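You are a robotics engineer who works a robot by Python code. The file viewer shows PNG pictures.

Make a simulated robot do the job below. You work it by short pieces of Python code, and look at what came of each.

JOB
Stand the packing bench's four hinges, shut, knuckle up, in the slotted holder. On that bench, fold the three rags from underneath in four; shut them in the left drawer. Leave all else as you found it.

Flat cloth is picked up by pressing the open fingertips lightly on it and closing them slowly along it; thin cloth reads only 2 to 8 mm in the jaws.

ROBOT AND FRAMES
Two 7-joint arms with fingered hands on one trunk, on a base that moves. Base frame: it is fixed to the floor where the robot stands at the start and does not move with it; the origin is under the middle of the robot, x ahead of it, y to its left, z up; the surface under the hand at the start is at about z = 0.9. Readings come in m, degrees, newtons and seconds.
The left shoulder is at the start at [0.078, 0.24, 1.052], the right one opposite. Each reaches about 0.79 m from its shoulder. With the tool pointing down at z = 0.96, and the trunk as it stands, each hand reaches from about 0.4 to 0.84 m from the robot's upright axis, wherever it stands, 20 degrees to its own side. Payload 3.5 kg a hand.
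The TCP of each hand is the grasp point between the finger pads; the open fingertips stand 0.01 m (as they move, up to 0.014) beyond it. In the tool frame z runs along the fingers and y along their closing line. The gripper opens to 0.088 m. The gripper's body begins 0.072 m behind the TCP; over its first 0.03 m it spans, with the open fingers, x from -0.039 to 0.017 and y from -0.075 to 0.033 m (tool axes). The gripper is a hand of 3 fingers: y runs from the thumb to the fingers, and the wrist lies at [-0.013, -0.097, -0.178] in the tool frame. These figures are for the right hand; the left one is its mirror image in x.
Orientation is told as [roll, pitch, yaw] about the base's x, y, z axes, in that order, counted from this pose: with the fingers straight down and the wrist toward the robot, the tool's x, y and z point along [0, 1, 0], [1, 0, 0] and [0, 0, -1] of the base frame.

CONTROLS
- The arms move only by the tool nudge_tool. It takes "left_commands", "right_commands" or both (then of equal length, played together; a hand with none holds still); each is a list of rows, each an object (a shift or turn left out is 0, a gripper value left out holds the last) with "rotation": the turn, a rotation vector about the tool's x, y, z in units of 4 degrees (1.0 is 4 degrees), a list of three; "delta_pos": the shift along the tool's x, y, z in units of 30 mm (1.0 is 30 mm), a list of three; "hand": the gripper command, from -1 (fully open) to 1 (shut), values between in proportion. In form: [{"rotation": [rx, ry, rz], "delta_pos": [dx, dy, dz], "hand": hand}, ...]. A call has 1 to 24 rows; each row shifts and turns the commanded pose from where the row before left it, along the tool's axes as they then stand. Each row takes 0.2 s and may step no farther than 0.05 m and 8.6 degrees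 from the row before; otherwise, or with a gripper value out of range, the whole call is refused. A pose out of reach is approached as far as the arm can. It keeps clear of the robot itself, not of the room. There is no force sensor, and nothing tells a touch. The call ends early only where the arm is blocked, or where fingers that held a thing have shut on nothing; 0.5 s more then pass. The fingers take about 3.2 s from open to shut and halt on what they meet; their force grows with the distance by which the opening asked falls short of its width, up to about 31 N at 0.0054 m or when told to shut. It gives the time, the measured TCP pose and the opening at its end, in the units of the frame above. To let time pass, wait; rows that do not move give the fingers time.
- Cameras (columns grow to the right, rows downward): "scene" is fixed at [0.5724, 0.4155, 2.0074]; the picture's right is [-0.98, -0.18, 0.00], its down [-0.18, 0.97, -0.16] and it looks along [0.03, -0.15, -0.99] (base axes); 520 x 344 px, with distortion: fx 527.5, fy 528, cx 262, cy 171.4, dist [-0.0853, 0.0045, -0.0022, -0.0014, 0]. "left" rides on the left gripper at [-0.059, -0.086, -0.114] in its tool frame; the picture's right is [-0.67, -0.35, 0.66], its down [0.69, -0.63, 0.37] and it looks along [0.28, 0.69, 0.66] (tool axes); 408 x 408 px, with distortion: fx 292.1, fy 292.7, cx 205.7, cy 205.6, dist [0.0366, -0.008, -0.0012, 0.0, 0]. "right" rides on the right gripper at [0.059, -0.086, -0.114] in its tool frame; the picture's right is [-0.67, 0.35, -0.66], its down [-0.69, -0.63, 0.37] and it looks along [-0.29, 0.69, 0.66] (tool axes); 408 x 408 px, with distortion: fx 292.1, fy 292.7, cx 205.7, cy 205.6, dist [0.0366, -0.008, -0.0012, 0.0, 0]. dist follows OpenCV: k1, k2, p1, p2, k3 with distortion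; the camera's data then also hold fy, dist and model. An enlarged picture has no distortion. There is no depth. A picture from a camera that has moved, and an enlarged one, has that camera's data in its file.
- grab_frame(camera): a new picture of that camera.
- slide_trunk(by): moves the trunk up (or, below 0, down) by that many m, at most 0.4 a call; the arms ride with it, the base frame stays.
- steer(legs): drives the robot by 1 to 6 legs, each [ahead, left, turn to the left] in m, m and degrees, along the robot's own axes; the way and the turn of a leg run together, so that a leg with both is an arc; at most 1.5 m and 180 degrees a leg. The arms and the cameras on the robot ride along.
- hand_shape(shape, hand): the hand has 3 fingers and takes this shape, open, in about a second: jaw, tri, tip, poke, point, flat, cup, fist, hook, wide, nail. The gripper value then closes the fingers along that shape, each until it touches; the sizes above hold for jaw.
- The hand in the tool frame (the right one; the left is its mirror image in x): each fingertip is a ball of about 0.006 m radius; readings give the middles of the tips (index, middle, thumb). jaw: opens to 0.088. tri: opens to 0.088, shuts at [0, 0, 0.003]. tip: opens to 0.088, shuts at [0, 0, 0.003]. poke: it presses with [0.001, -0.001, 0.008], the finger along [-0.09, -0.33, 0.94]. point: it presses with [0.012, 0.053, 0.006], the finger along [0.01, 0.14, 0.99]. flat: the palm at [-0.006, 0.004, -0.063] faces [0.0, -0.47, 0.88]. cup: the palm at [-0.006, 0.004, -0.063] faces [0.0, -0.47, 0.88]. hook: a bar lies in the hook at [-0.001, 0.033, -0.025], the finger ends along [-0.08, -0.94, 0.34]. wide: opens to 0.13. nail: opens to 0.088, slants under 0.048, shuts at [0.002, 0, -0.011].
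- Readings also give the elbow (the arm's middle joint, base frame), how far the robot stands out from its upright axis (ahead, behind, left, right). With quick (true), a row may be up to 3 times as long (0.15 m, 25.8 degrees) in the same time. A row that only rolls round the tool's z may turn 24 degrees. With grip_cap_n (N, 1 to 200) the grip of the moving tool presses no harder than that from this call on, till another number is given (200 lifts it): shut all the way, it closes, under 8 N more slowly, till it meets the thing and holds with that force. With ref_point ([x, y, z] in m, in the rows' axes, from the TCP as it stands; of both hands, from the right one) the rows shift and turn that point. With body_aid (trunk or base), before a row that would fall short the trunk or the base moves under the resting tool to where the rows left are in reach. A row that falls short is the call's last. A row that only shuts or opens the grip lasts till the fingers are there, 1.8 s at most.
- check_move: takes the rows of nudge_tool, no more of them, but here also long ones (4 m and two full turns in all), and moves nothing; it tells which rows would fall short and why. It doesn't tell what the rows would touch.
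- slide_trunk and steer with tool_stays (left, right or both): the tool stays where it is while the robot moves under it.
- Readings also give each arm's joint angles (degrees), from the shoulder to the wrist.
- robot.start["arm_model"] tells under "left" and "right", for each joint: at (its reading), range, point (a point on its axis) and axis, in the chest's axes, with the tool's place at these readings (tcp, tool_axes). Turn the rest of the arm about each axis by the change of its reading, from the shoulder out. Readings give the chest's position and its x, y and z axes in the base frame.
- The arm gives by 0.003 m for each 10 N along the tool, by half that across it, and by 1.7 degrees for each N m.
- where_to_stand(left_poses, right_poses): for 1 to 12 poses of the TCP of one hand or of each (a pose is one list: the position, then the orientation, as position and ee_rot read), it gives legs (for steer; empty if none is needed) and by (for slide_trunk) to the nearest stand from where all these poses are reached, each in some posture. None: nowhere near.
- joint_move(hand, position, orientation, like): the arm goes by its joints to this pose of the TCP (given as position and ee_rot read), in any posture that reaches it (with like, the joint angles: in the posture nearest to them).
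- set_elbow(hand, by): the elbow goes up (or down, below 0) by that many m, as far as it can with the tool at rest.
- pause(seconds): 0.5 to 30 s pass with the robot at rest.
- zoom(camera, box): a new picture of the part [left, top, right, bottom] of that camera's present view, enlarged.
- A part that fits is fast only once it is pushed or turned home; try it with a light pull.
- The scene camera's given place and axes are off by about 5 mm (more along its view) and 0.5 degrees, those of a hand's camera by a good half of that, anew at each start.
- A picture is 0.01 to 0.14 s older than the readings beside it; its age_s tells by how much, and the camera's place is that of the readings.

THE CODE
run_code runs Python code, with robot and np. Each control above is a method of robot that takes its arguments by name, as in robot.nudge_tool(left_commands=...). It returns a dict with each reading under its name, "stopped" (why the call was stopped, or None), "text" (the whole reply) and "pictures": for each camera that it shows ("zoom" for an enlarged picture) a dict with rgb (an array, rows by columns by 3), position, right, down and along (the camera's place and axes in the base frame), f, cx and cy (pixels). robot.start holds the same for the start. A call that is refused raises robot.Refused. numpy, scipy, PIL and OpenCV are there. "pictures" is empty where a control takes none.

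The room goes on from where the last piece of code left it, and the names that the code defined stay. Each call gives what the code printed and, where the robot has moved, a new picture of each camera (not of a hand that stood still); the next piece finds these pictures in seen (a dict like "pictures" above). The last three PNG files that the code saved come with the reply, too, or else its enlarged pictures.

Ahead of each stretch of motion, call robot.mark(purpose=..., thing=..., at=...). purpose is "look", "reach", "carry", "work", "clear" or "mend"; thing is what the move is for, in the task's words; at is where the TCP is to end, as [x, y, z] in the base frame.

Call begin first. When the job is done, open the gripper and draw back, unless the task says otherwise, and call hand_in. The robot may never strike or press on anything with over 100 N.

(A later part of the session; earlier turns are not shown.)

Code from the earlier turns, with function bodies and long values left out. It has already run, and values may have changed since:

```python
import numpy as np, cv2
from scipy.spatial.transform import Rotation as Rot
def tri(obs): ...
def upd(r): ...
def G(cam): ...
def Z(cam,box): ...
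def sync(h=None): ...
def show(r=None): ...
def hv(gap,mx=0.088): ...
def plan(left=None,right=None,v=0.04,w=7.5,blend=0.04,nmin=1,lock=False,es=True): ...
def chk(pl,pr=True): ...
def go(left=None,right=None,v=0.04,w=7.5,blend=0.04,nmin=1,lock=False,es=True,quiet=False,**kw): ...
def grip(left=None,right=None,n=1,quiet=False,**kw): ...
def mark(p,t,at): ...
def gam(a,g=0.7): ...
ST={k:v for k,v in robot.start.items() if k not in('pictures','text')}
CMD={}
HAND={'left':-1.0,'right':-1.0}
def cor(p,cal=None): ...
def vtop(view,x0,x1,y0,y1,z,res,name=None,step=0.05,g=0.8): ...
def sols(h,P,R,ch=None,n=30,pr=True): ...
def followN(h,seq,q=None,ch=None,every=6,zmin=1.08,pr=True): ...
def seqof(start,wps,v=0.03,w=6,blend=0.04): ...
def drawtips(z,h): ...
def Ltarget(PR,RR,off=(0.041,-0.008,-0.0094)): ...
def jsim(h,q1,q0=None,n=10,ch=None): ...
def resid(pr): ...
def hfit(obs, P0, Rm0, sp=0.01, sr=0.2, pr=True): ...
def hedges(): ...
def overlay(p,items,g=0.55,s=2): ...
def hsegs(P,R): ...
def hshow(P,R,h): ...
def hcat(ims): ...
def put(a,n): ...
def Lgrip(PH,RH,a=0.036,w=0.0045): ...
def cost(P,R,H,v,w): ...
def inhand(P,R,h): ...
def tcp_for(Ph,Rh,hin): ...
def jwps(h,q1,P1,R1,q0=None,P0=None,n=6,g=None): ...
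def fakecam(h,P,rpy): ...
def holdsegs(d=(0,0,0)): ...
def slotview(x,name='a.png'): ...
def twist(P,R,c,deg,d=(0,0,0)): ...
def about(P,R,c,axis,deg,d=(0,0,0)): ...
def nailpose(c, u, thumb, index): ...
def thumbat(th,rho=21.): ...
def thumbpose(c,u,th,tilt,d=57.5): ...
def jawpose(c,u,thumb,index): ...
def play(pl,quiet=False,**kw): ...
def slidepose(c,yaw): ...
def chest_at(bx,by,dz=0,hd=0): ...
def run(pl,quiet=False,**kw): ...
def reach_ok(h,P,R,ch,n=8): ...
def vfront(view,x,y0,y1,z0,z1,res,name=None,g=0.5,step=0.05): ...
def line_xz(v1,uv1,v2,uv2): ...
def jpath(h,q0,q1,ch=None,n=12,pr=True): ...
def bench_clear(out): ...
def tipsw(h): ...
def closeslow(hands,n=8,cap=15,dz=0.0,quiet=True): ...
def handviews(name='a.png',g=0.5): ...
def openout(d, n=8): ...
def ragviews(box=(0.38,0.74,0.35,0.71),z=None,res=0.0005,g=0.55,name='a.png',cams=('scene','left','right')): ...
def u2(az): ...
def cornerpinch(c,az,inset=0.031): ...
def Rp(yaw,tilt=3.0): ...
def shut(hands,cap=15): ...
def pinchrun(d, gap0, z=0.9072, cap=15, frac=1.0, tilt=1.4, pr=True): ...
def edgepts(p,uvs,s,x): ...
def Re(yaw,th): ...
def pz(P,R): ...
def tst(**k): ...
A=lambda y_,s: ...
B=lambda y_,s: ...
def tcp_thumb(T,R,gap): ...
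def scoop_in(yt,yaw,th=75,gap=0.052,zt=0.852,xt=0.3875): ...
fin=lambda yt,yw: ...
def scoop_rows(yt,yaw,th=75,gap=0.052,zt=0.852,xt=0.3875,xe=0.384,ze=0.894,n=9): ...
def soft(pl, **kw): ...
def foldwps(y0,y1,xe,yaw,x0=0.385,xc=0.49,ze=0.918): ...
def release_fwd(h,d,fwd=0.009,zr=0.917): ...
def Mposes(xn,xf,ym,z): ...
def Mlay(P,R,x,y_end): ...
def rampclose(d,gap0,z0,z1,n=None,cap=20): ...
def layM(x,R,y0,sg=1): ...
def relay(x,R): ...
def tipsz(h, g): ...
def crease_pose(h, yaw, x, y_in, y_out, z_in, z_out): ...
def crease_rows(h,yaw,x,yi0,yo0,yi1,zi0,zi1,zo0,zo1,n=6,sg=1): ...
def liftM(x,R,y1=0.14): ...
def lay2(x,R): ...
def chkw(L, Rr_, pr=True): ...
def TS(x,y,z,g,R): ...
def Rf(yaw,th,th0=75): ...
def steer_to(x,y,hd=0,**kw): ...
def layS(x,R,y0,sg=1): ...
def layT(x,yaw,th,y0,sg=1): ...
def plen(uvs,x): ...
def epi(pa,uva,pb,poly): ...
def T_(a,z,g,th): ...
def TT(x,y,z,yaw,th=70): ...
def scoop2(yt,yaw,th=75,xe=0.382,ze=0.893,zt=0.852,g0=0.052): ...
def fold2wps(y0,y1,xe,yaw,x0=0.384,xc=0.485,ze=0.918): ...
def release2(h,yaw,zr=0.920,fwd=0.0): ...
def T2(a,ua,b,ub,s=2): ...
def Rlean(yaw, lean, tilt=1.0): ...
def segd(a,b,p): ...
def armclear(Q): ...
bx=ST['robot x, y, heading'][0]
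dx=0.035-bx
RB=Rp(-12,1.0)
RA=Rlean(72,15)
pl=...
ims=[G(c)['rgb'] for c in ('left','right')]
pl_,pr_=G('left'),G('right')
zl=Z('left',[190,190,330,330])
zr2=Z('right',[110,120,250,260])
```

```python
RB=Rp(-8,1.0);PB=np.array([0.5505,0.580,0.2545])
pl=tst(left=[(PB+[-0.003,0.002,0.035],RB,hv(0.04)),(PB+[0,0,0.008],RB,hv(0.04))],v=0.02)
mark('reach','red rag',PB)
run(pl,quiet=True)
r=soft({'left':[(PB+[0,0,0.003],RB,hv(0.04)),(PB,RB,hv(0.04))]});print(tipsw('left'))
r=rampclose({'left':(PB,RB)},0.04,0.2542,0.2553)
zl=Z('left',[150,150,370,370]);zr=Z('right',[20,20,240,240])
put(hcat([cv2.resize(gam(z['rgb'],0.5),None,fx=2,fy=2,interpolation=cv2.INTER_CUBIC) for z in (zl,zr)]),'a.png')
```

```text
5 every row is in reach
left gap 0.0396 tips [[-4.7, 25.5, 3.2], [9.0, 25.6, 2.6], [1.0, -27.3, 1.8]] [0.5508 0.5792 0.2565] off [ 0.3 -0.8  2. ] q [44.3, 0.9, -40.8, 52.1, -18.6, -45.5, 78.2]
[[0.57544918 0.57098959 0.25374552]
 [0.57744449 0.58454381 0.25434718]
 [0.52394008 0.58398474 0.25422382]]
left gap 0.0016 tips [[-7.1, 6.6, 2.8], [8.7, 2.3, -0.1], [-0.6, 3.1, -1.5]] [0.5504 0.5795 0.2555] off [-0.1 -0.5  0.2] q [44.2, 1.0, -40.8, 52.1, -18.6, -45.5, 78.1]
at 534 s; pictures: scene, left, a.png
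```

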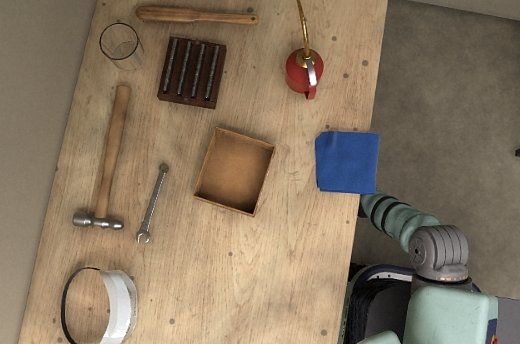

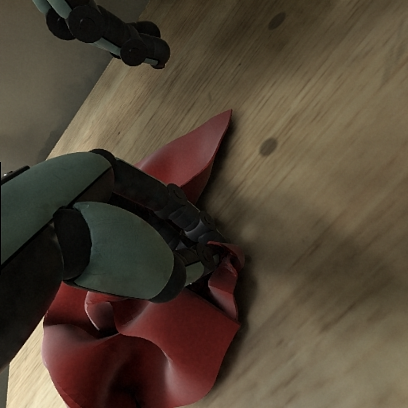

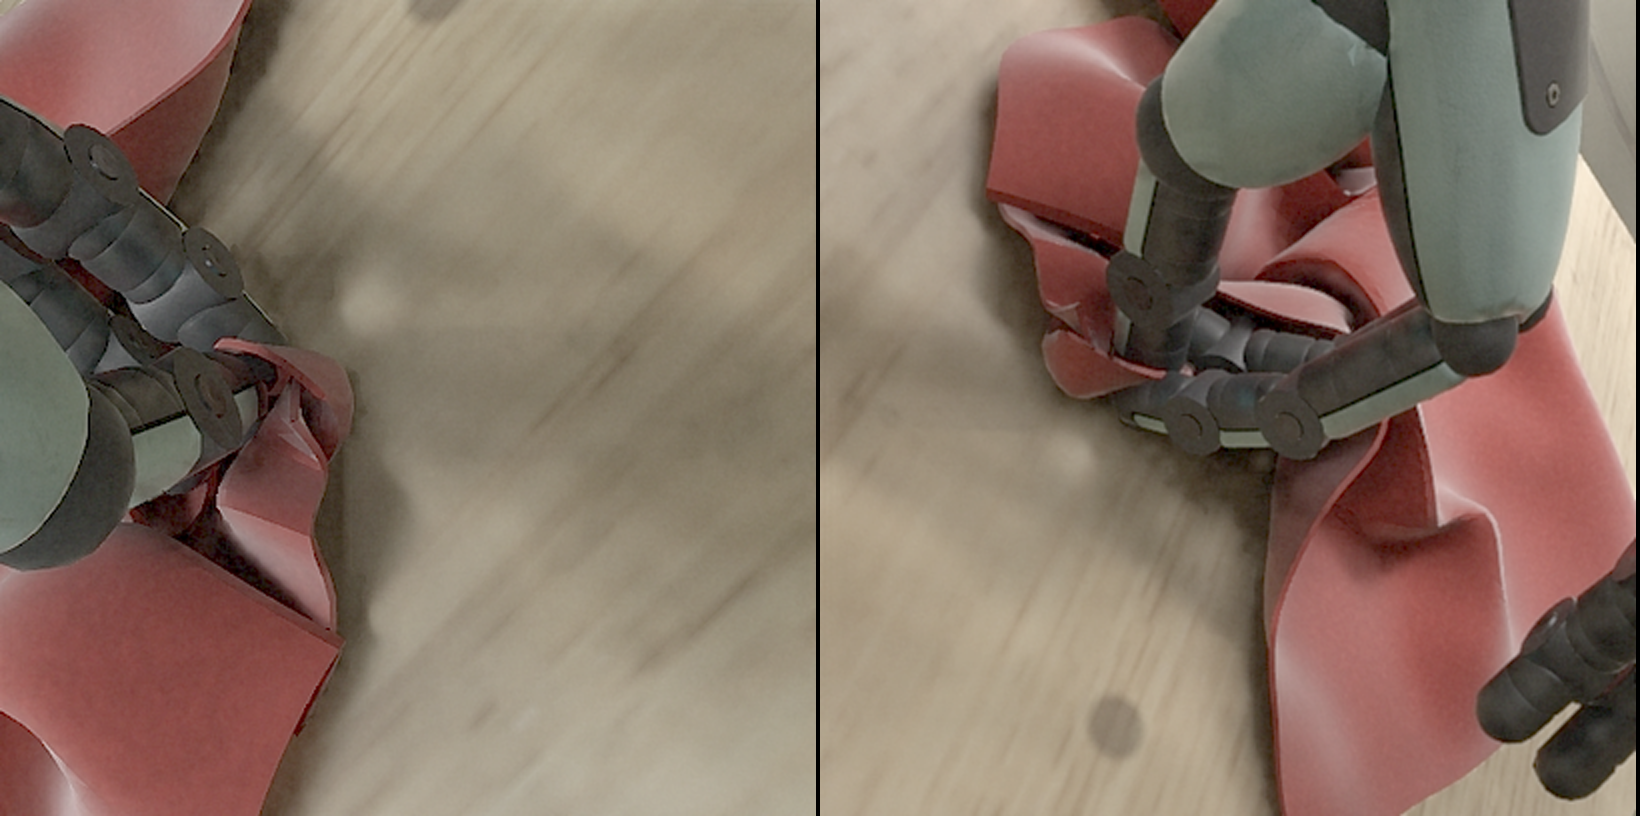

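```python
pl=tst(left=[(PB+[-0.003,0,0.018],RB),([0.51,0.60,0.295],Rp(-20,0))],v=0.014)
mark('carry','red rag',[0.51,0.60,0.295])
r=soft(pl)
zl=Z('left',[130,60,400,400]);zr=Z('right',[0,0,260,280])
put(hcat([cv2.resize(gam(z['rgb'],0.5),None,fx=2,fy=2,interpolation=cv2.INTER_CUBIC) for z in (zl,zr)]),'a.png')
```

```text
6 every row is in reach
left gap 0.0 tips [[-2.0, 9.1, 3.8], [9.6, -4.5, -3.3], [0.6, 5.2, -1.2]] [0.5095 0.5999 0.2951] off [-0.5 -0.1  0.1] q [35.9, 13.2, -46.1, 78.4, -2.0, -52.8, 61.4]
at 536 s; pictures: scene, left, a.png
```

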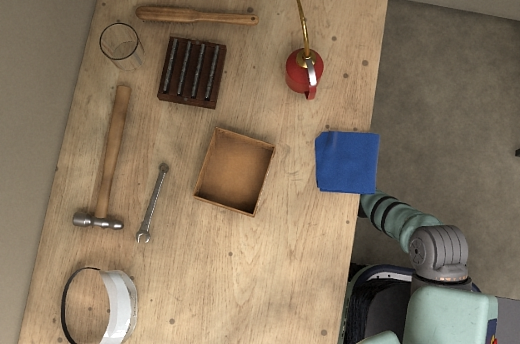

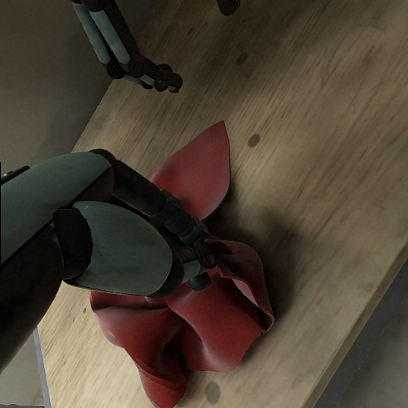

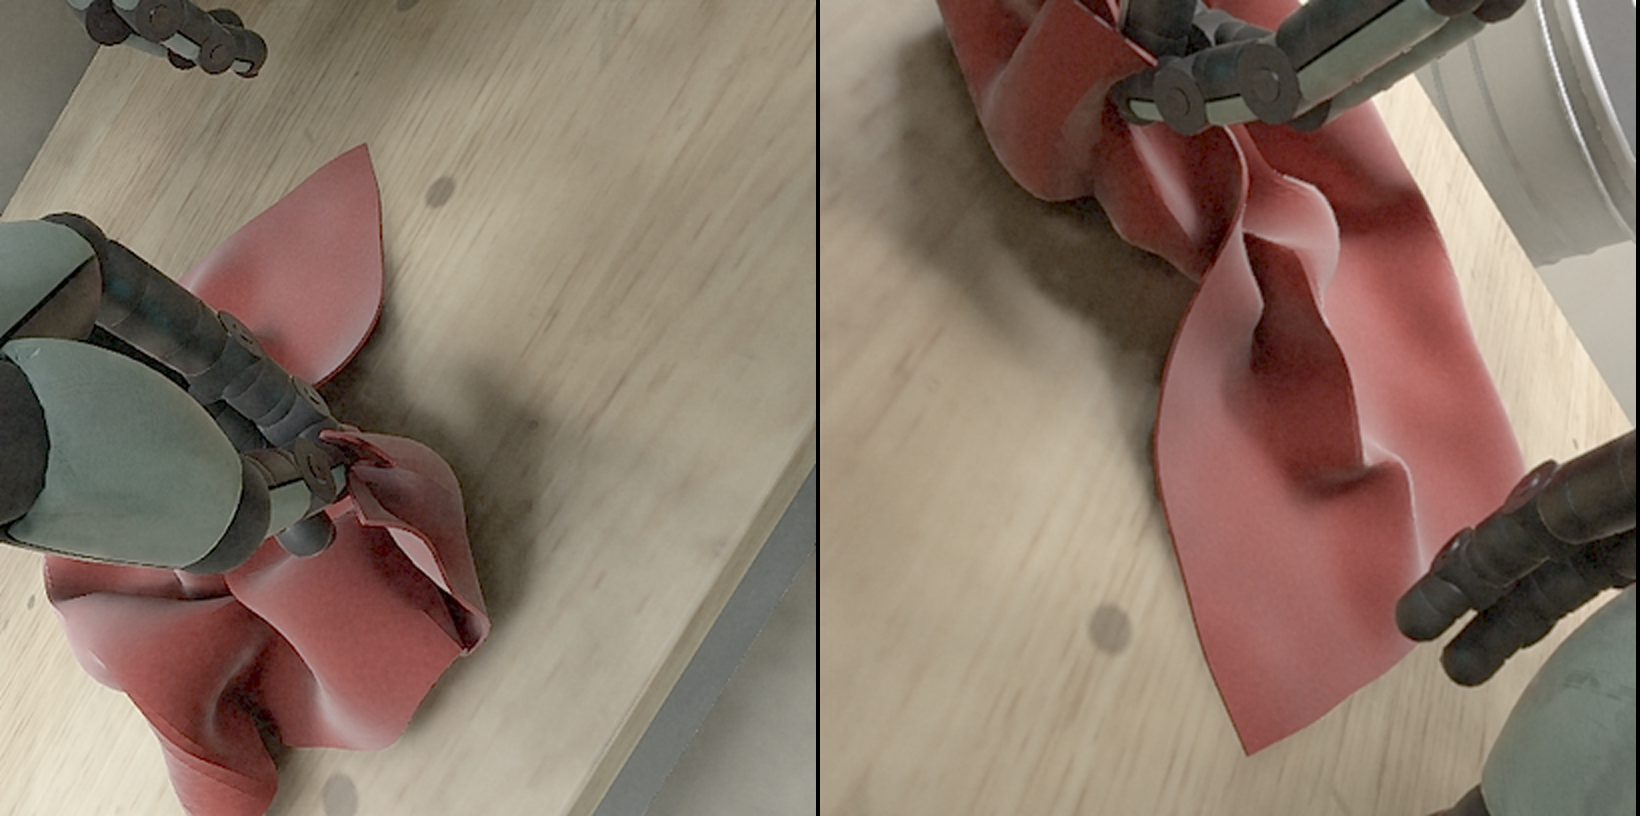

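```python
print('A',T2(zl,(366,145),zr,(1249-820,755)))
put(hcat([vtop([z],0.55,0.69,0.49,0.63,0.2475,0.00025,g=0.55,step=0.01) for z in (zl,zr)]),'a.png')
```

```text
A (array([0.6319, 0.5039, 0.2454]), 0.7)
at 536 s; pictures: a.png
```

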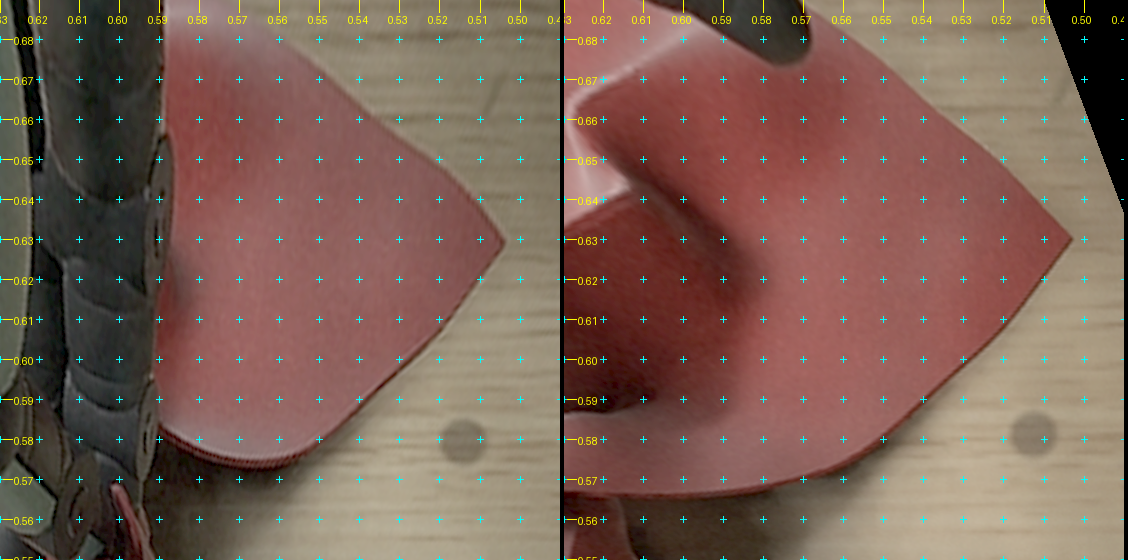

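```python
RA=Rlean(80,14,2.0);PA=np.array([0.6265,0.5445,0.2550]);gA=0.048
pl=tst(right=[(PA+[-0.008,-0.018,0.035],RA,hv(gA)),(PA+[0,0,0.008],RA,hv(gA))],v=0.02)
followN('right',pl['right'],zmin=0.5,every=3)
mark('reach','red rag',PA)
run(pl)
r=soft({'right':[(PA+[0,0,0.003],RA,hv(gA)),(PA,RA,hv(gA))]});print(tipsw('right'))
```

```text
6 every row is in reach
    2 [ 54.  21. -41.  54.  78. -36. -66.] err 0.0 elb [0.35 0.3  0.62] wr [0.57 0.43 0.47]
    5 [ 61.   8. -30.  26.  91. -35. -95.] err 0.0 elb [0.38 0.37 0.63] wr [0.58 0.45 0.44]
t 538.3 stopped: None base [0.034, 0.5868, -0.2] trunk [-0.011, 0.444]
  left [0.5098, 0.6001, 0.2949] [0.0, 0.0, -20.0] gap 0.0 jaw q [35.9, 13.2, -46.0, 78.4, -2.0, -52.7, 61.4] elb [0.254, 0.855, 0.58] | off mm [-0.2  0.1 -0.1] deg 0.0
  right [0.6275, 0.5436, 0.2629] [-14.4, -1.9, 79.7] gap 0.0471 jaw q [61.9, 12.3, -45.1, 31.0, 99.3, -29.6, -91.1] elb [0.382, 0.358, 0.631] | off mm [ 1.  -0.9 -0.1] deg 0.5
right gap 0.0478 tips [[4.8, 29.6, 2.6], [-9.0, 29.9, 2.6], [-1.3, -31.0, 1.8]] [0.6286 0.5452 0.257 ] off [2.1 0.7 2. ] q [64.3, 8.0, -39.4, 20.8, 104.8, -31.3, -102.4]
[[0.62997268 0.57513902 0.25421956]
 [0.64315807 0.57293803 0.25765921]
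 [0.62474714 0.51445332 0.25460681]]
at 539 s; pictures: scene, right
```

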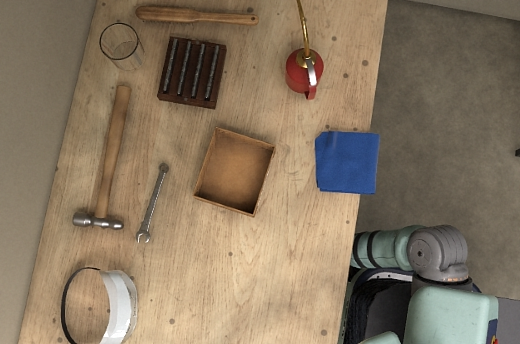

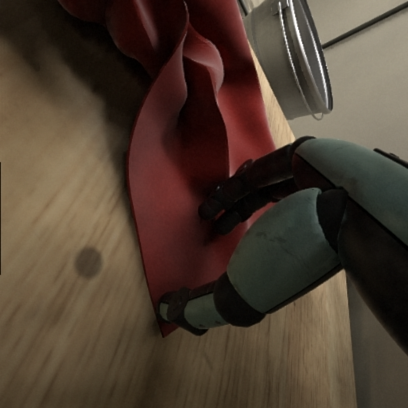

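```python
r=rampclose({'right':(PA,RA)},gA,0.2550,0.2560,cap=12)
zl=Z('left',[130,40,330,240]);zr=Z('right',[90,150,290,350])
put(hcat([cv2.resize(gam(z['rgb'],0.5),None,fx=2,fy=2,interpolation=cv2.INTER_CUBIC) for z in (zl,zr)]),'a.png')
```

```text
right gap 0.0106 tips [[5.3, 8.8, 2.5], [-9.8, 10.0, 2.0], [0.9, -4.3, -0.1]] [0.6286 0.544  0.2569] off [ 2.1 -0.5  0.9] q [63.6, 9.0, -40.4, 23.1, 103.8, -31.0, -100.4]
at 543 s; pictures: scene, right, a.png
```

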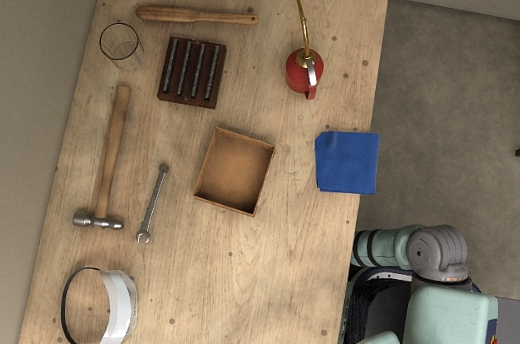

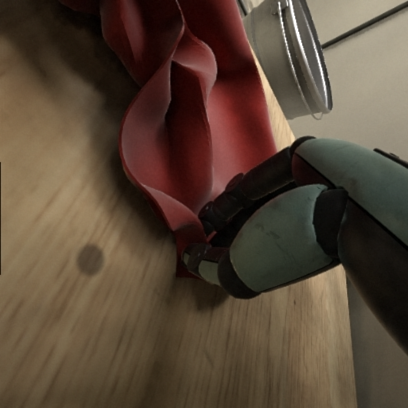

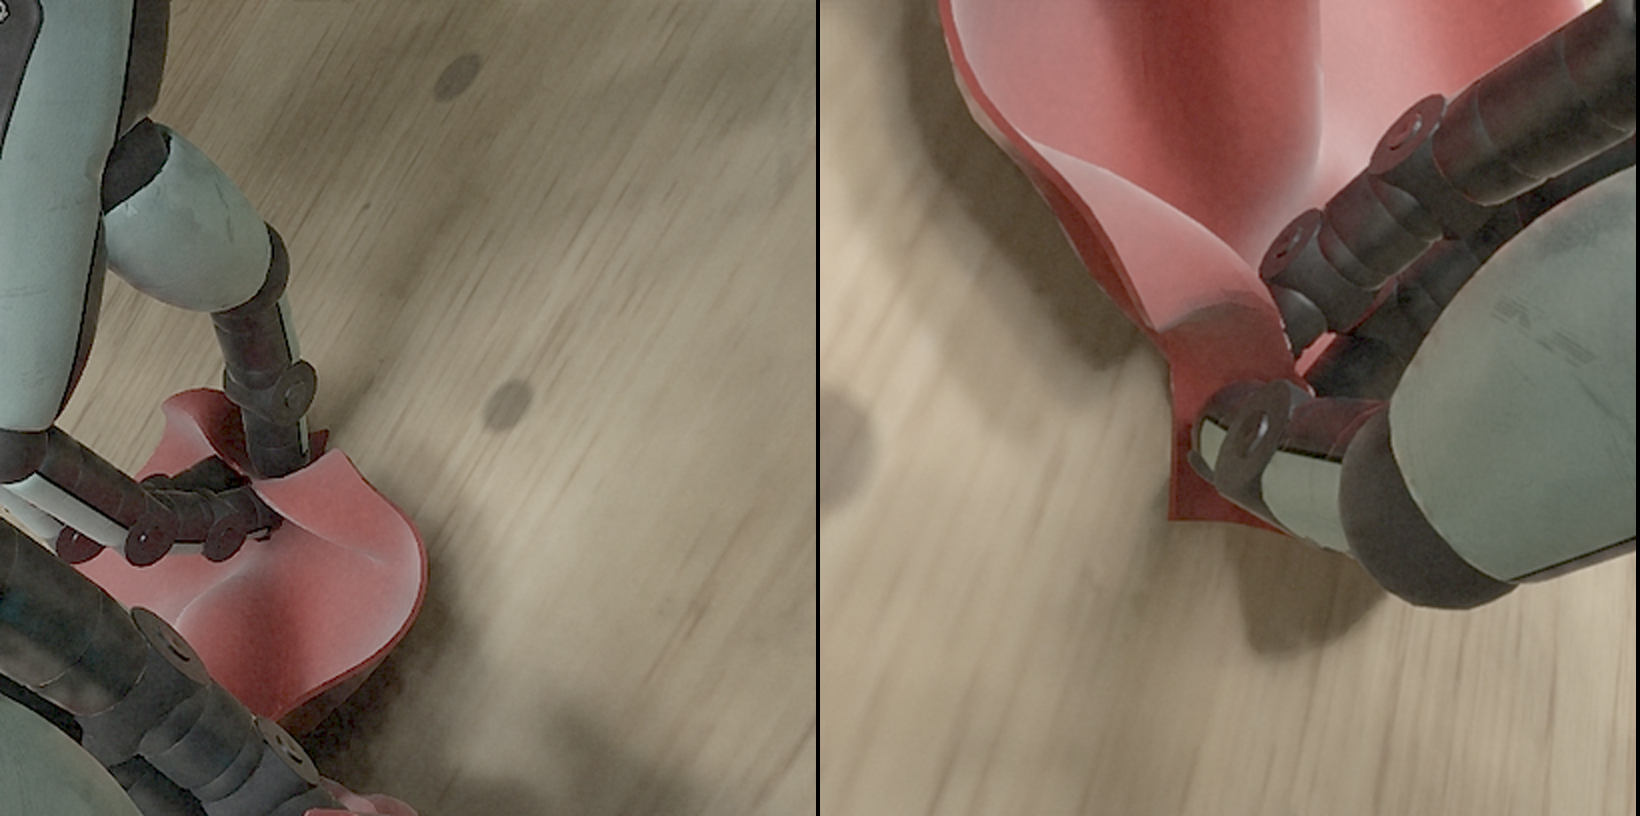

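```python
import inspect
show()
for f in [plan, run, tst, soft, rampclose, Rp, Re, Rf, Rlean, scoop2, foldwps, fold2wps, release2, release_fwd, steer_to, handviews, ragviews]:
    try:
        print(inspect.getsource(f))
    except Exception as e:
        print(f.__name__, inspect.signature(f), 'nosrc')
```

```text
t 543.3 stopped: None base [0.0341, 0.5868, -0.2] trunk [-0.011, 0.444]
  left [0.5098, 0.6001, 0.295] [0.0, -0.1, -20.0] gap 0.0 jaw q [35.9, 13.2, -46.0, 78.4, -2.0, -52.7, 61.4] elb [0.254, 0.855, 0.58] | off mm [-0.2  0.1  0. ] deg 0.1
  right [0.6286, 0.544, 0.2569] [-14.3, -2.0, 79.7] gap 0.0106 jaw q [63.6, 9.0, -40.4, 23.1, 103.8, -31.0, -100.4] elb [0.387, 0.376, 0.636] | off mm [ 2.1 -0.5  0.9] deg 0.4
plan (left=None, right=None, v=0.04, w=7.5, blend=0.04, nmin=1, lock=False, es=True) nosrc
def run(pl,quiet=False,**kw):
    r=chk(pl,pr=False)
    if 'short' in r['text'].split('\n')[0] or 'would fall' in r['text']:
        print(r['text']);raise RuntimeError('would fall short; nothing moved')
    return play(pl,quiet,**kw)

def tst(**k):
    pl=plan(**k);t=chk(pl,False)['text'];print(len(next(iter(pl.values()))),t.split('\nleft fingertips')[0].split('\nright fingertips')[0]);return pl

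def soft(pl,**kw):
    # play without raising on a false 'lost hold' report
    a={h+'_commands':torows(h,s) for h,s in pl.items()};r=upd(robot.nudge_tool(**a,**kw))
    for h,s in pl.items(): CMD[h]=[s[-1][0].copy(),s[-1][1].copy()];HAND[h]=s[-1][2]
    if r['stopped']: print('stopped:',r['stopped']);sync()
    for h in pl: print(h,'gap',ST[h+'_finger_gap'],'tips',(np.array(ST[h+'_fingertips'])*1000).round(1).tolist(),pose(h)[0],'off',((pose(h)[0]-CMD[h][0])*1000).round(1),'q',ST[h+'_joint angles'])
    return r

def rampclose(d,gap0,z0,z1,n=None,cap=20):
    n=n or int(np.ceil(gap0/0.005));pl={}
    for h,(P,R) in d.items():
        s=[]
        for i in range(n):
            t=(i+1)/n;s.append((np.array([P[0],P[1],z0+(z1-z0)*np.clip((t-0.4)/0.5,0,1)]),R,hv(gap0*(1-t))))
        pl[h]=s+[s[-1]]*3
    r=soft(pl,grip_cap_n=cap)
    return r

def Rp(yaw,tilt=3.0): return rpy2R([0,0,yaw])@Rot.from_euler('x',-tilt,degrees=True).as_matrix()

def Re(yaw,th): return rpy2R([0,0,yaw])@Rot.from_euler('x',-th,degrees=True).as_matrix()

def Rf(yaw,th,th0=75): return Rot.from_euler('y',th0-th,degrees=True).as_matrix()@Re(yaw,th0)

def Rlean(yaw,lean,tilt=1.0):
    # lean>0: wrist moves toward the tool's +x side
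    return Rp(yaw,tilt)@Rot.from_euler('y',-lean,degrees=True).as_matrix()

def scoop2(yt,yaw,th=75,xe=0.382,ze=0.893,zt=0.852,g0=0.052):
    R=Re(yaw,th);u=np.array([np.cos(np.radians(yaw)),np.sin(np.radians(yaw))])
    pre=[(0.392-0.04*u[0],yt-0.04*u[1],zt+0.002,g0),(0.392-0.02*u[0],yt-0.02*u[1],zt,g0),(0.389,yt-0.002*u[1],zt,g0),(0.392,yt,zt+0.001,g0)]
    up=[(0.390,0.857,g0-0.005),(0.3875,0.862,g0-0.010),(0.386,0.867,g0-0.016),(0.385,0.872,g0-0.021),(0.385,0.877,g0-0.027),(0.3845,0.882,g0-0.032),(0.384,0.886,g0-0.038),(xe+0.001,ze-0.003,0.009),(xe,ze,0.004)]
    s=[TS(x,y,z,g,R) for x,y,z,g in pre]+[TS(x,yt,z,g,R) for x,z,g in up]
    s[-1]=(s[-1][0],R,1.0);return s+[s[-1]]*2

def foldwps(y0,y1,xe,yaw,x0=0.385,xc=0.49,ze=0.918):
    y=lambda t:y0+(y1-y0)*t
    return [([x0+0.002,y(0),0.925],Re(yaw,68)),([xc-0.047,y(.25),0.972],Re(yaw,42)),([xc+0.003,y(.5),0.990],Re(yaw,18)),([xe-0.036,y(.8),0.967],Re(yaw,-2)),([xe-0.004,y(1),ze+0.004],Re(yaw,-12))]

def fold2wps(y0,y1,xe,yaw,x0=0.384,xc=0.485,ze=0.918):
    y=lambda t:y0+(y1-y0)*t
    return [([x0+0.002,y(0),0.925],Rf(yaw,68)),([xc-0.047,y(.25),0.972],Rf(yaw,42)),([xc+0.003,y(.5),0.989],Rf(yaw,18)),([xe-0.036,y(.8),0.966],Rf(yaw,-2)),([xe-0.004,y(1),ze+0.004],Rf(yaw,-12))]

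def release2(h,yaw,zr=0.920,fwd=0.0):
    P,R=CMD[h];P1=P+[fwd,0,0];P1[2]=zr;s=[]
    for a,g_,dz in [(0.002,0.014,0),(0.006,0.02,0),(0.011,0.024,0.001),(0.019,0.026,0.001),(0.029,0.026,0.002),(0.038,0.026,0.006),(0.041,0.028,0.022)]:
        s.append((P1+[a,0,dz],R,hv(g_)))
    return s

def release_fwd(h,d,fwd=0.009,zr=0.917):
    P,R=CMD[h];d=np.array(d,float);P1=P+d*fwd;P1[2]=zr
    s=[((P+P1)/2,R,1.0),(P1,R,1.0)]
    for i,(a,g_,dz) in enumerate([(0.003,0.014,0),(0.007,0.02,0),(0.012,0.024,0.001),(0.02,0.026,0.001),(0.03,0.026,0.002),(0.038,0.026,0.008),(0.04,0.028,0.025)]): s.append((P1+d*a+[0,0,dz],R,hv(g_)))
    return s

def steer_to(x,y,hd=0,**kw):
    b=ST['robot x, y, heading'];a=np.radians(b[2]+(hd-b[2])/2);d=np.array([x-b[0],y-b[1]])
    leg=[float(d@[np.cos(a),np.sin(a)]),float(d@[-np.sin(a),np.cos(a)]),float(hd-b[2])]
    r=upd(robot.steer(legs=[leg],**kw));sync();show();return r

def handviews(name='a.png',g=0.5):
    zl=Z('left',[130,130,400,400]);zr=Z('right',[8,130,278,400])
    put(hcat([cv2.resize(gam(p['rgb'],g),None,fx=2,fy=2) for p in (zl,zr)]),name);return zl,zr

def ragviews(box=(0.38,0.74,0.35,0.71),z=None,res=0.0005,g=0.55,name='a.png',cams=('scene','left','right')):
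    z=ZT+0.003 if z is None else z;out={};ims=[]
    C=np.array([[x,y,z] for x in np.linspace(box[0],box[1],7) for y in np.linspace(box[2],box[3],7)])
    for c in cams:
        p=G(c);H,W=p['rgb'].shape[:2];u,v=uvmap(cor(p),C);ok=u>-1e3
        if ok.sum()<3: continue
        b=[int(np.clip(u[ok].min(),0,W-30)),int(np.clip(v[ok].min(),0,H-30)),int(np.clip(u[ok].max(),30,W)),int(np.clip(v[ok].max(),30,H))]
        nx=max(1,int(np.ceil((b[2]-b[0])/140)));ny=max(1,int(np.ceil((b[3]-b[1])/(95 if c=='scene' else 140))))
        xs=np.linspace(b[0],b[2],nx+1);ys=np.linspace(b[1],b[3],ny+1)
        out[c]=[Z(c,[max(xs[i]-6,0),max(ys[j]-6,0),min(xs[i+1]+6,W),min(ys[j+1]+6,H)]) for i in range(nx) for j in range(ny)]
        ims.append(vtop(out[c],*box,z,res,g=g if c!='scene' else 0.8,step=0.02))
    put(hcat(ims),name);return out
at 543 s; pictures: none, as the robot has not moved
```

```python
pl_,pr_=G('left'),G('right')
put(hcat([cv2.resize(gam(p['rgb'],0.5),None,fx=2,fy=2) for p in (pl_,pr_)]),'b.png')
handviews()
print(CMD, HAND)
print(ST.keys())
```

```text
{'left': [array([0.51 , 0.6  , 0.295]), array([[ 3.42020143e-01,  9.39692621e-01, -3.83466298e-18],
       [ 9.39692621e-01, -3.42020143e-01, -5.72329884e-19],
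       [-1.84934615e-18, -3.40765615e-18, -1.00000000e+00]])], 'right': [array([0.6265, 0.5445, 0.256 ]), array([[-0.95408865,  0.1735424 ,  0.24412678],
       [ 0.17680477,  0.98420783, -0.00866092],
       [-0.24177452,  0.0348995 , -0.96970465]])]} {'left': 1.0, 'right': 1.0}
dict_keys(['stopped', 'clock', 'left_position', 'left_ee_rot', 'left_finger_gap', 'left_shape', 'left_fingertips', 'left_joint angles', 'left_elbow', 'right_position', 'right_ee_rot', 'right_finger_gap', 'right_shape', 'right_fingertips', 'right_joint angles', 'right_elbow', 'trunk travel left (down, up)', 'robot x, y, heading', 'stands out', 'chest position', 'chest axes', 'arm_model', "right joints allow a turn about the tool's z of", "left joints allow a turn about the tool's z of", 'stopped in row 9 (right hand)', 'right hand out of reach, approached as far as the arm can', 'left hand out of reach, approached as far as the arm can', 'stopped in row 1 (left hand)'])
at 543 s; pictures: b.png, a.png
```

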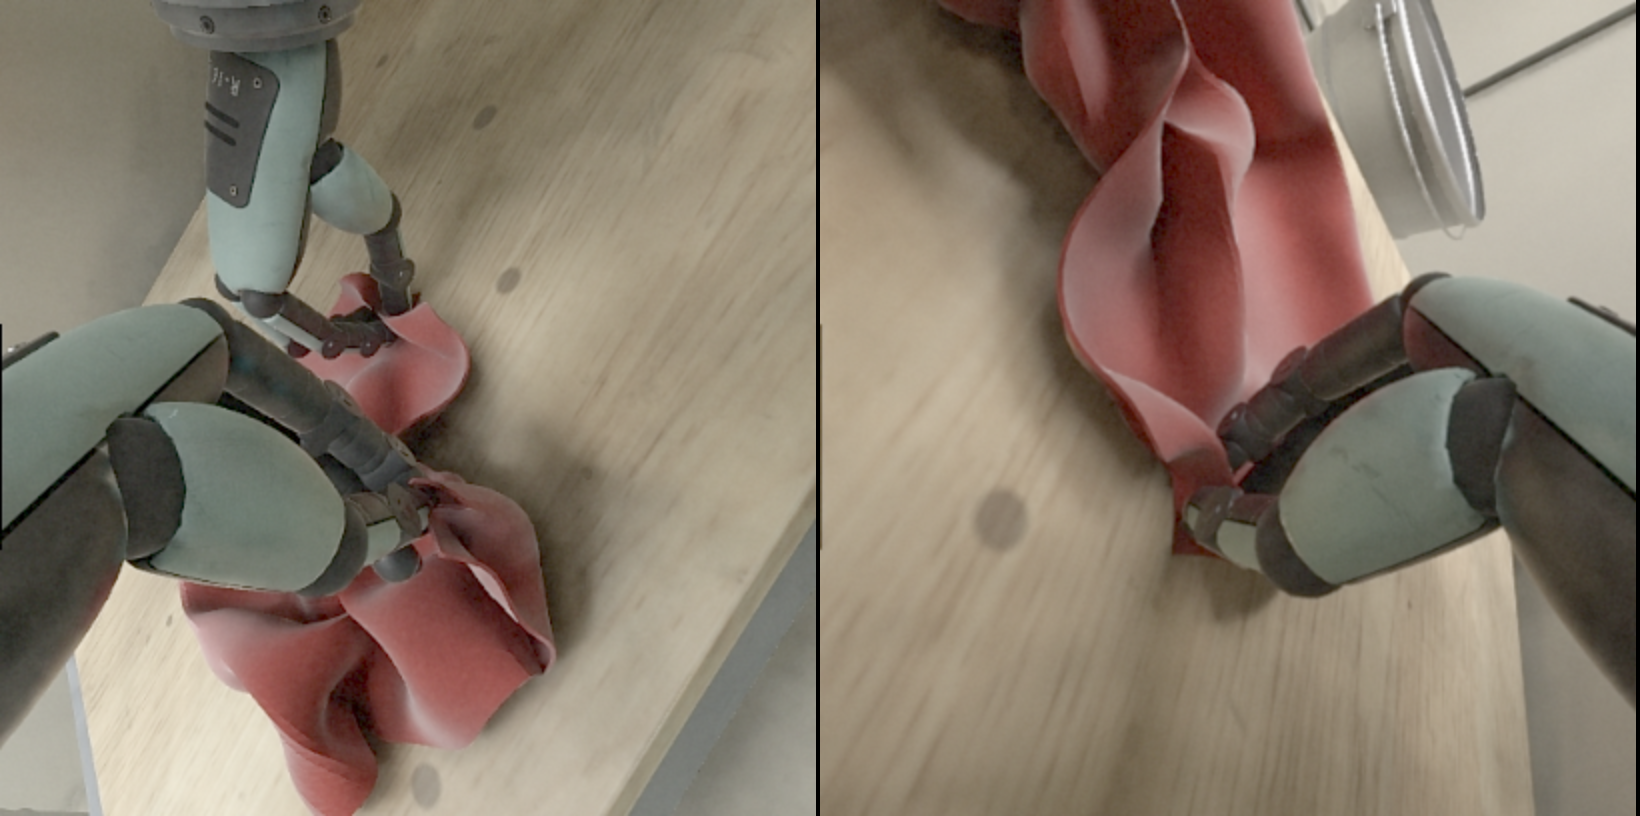

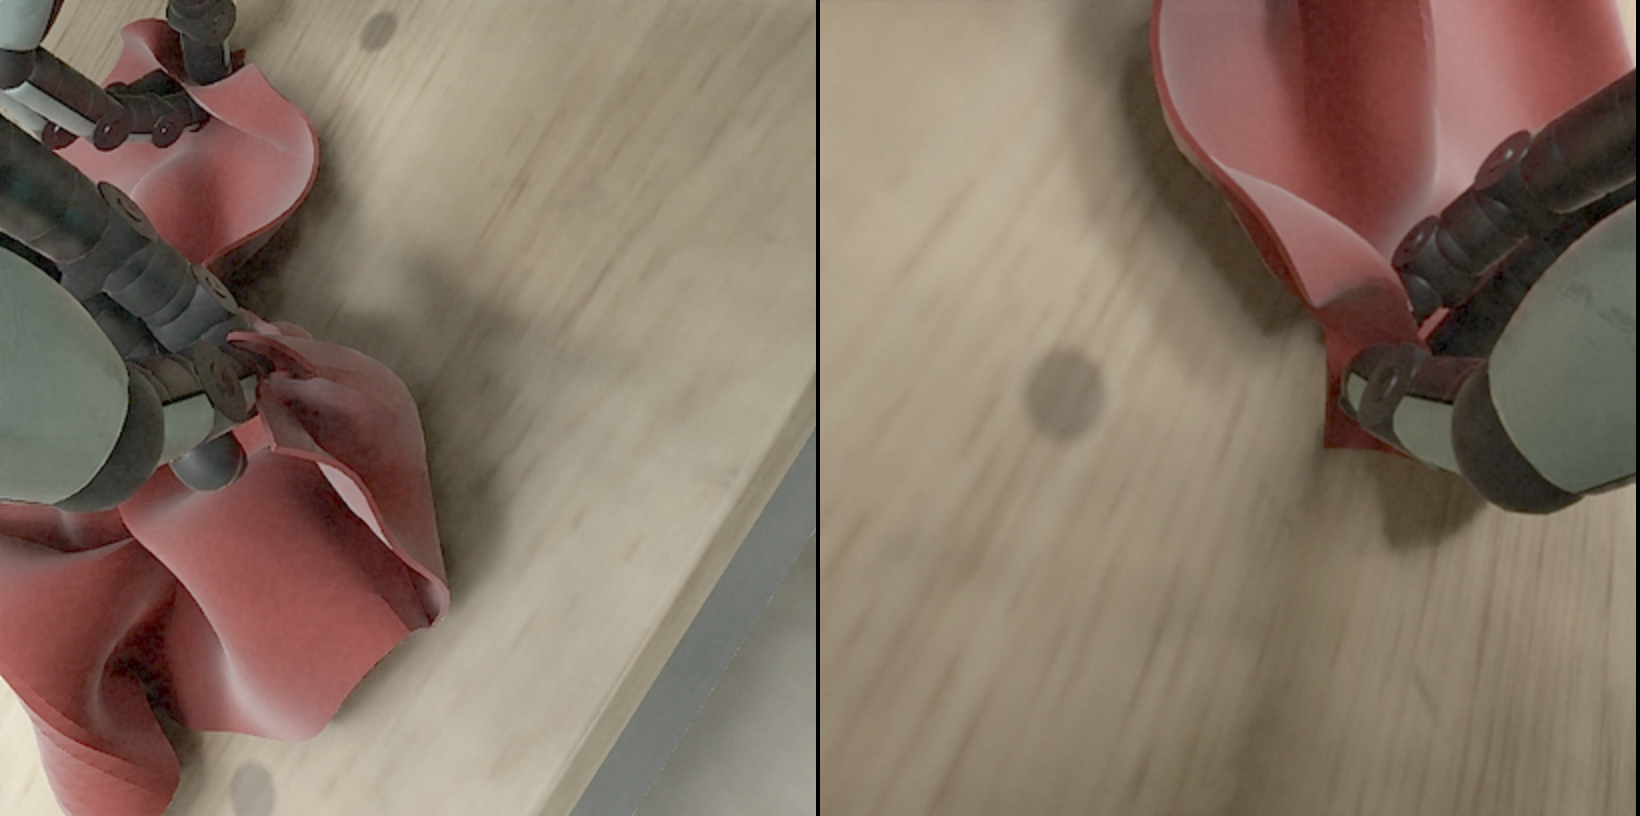

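```python
pl=tst(left=[([0.508,0.602,0.30],Rp(-22,0)),([0.495,0.615,0.33],Rp(-32,0))],
       right=[([0.620,0.540,0.278],Rlean(77,12,2)),([0.555,0.475,0.33],Rlean(55,2,1))],v=0.02,w=6,lock=True)
print(chk(pl,False)['text'])
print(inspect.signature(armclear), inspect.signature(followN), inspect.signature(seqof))
```

```text
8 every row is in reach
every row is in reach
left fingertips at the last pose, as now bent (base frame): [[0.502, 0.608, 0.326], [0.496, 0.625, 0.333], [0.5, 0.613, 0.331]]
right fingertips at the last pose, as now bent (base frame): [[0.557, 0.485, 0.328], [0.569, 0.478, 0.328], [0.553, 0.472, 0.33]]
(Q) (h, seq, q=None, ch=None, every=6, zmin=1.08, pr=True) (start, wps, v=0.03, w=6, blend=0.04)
at 543 s; pictures: scene
```

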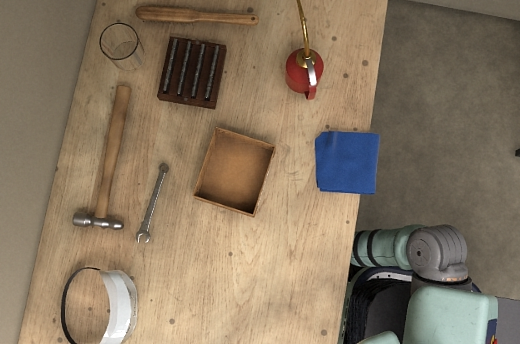

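```python
mark('carry','red rag',[0.555,0.475,0.33])
r=soft(pl,grip_cap_n=15);show()
pl_,pr_=G('left'),G('right')
put(hcat([cv2.resize(gam(p['rgb'],0.5),None,fx=2,fy=2) for p in (pl_,pr_)]),'b.png')
```

```text
left gap 0.0 tips [[-5.7, 7.1, 2.7], [9.6, -4.5, -3.3], [0.6, 5.2, -1.2]] [0.4954 0.615  0.3299] off [ 0.4  0.  -0.1] q [36.4, 23.5, -50.2, 91.7, 11.3, -54.6, 50.4]
right gap 0.0048 tips [[3.8, 7.1, 3.8], [-9.1, 9.3, 2.7], [0.5, -4.8, 0.0]] [0.5556 0.4754 0.3296] off [ 0.6  0.4 -0.4] q [42.9, 36.4, -45.7, 84.0, 51.3, -37.8, -4.9]
t 546.0 stopped: None base [0.034, 0.5868, -0.2] trunk [-0.011, 0.444]
  left [0.4954, 0.615, 0.3299] [0.1, 0.0, -32.2] gap 0.0 jaw q [36.4, 23.5, -50.2, 91.7, 11.3, -54.6, 50.4] elb [0.263, 0.906, 0.592] | off mm [ 0.4  0.  -0.1] deg 0.2
  right [0.5556, 0.4754, 0.3296] [-2.2, -1.1, 55.0] gap 0.0048 jaw q [42.9, 36.4, -45.7, 84.0, 51.3, -37.8, -4.9] elb [0.307, 0.214, 0.627] | off mm [ 0.6  0.4 -0.4] deg 0.2
at 546 s; pictures: scene, right, left, b.png
```

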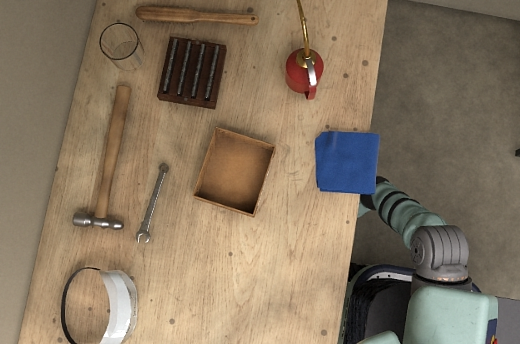

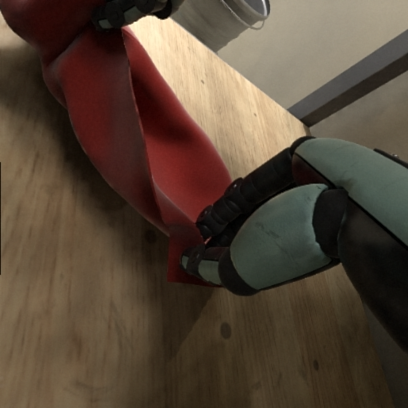

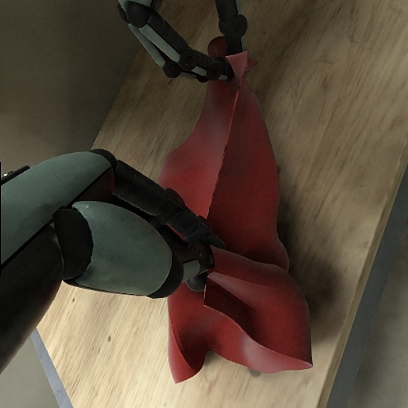

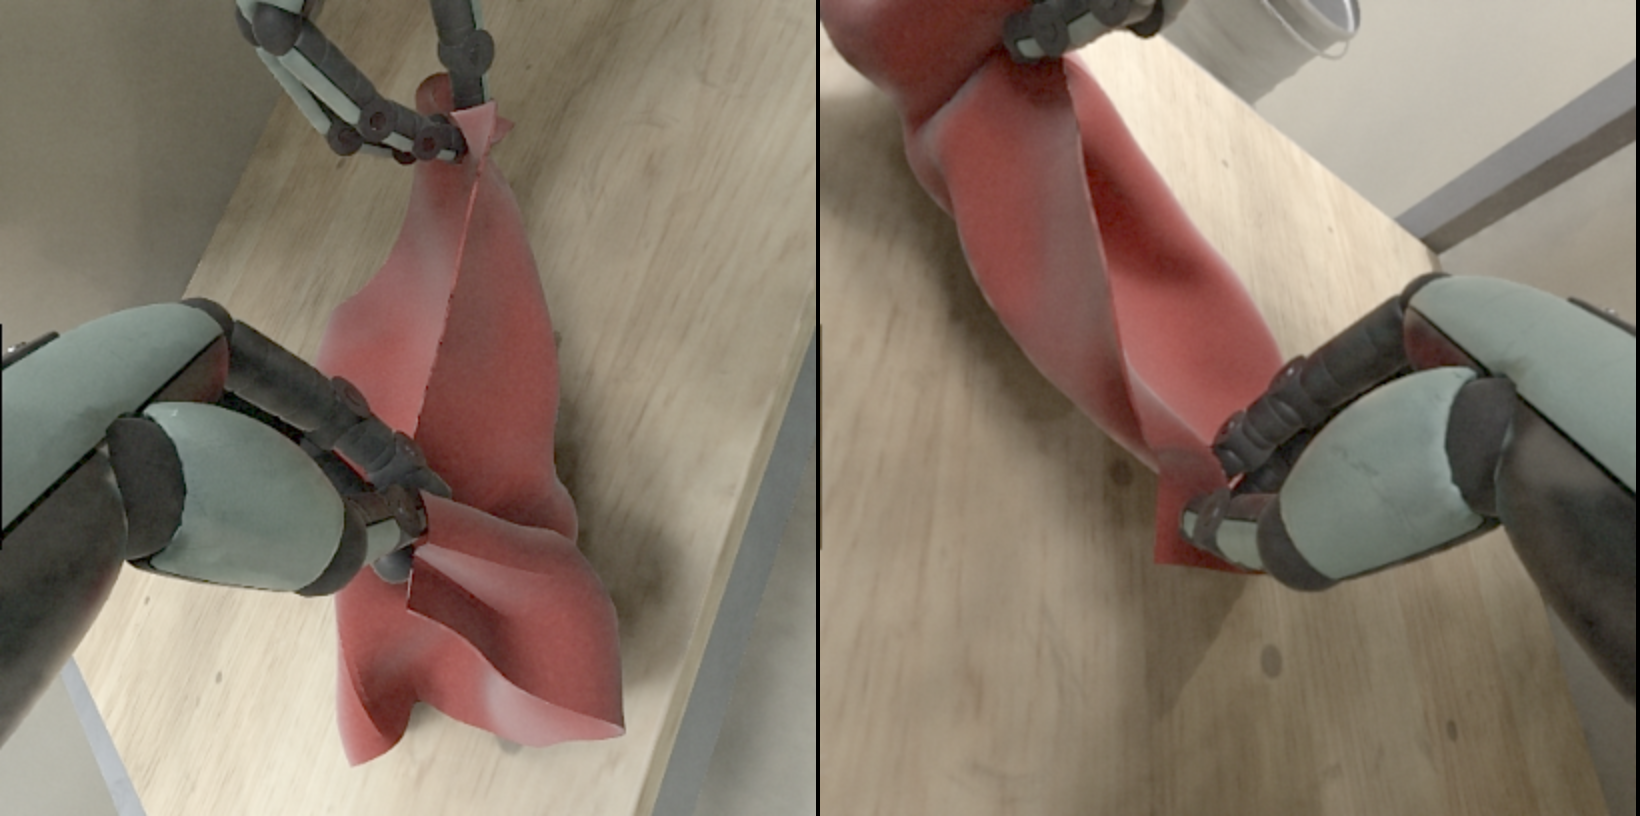

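```python
zl=Z('left',[150,200,330,400]);zr=Z('right',[0,0,200,200])
put(hcat([cv2.resize(gam(p['rgb'],0.45),None,fx=2,fy=2) for p in (zl,zr)]),'a.png')
print(zl['rgb'].shape,zr['rgb'].shape)
```

```text
(408, 408, 3) (408, 408, 3)
at 546 s; pictures: a.png
```

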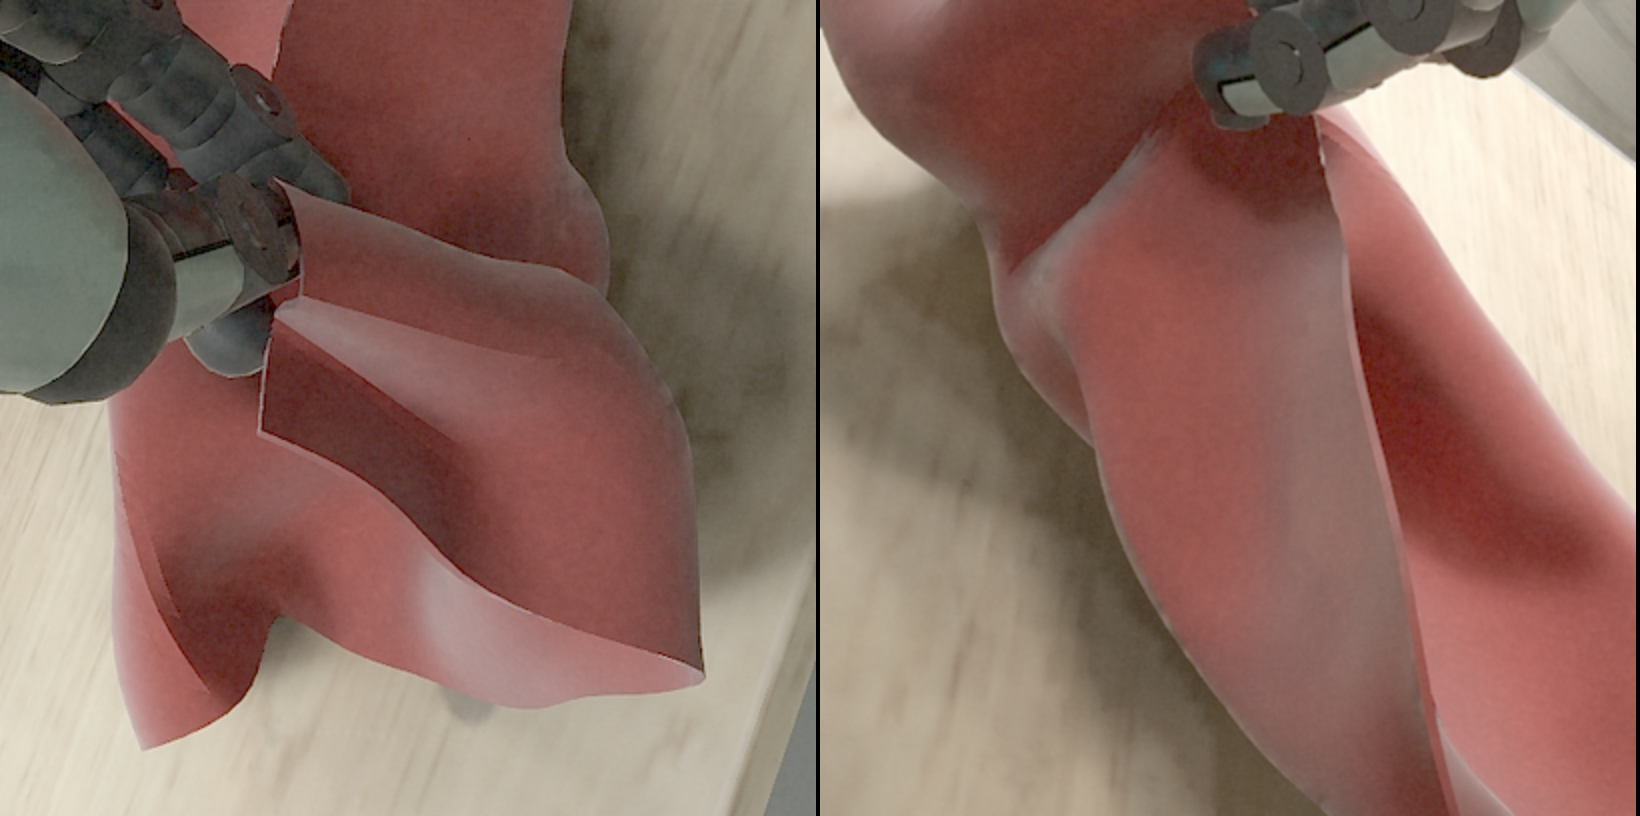

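```python
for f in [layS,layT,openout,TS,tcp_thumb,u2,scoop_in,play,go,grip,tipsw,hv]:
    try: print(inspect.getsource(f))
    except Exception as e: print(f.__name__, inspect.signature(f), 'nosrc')
pl=tst(left=[([0.485,0.625,0.38],Rp(-40,0)),([0.46,0.635,0.47],Rp(-48,0))],
       right=[([0.52,0.475,0.38],Rp(48,0)),([0.46,0.48,0.47],Rp(42,0))],v=0.03,w=6,lock=True)
```

```text
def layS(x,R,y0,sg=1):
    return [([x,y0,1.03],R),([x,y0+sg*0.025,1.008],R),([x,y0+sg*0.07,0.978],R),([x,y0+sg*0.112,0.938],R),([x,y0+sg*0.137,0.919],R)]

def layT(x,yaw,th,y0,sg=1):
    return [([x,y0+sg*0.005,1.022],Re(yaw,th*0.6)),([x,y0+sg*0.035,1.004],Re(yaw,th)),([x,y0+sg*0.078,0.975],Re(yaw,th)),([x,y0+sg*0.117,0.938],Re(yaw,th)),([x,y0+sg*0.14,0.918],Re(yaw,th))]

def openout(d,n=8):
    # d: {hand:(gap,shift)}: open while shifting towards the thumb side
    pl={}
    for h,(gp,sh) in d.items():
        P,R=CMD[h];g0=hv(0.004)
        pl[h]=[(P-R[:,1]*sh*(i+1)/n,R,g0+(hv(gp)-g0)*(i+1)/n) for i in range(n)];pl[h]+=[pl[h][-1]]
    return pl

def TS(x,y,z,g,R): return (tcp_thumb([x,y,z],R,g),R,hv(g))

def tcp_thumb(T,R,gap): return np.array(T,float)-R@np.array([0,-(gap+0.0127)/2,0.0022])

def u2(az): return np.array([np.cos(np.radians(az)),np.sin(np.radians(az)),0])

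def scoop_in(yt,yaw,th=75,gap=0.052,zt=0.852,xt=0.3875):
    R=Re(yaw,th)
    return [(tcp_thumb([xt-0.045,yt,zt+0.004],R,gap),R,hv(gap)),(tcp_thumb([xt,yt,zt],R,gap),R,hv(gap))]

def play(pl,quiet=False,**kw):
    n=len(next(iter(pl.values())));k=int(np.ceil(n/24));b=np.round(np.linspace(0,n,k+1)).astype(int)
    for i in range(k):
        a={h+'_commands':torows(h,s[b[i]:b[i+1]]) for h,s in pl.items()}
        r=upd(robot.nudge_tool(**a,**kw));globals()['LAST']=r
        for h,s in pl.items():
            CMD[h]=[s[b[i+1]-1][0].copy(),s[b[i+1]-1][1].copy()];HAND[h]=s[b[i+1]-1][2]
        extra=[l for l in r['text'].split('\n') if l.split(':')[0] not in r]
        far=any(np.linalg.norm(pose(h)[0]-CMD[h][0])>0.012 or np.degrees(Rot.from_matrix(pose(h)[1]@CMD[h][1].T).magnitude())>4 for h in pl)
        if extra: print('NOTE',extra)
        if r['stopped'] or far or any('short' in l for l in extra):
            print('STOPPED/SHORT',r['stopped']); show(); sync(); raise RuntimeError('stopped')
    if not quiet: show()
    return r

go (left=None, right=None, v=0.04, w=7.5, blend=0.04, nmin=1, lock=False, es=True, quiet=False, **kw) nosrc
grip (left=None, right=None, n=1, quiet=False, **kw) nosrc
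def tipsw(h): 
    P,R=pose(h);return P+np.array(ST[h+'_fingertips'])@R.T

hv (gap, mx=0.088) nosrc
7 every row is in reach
at 546 s; pictures: scene
```

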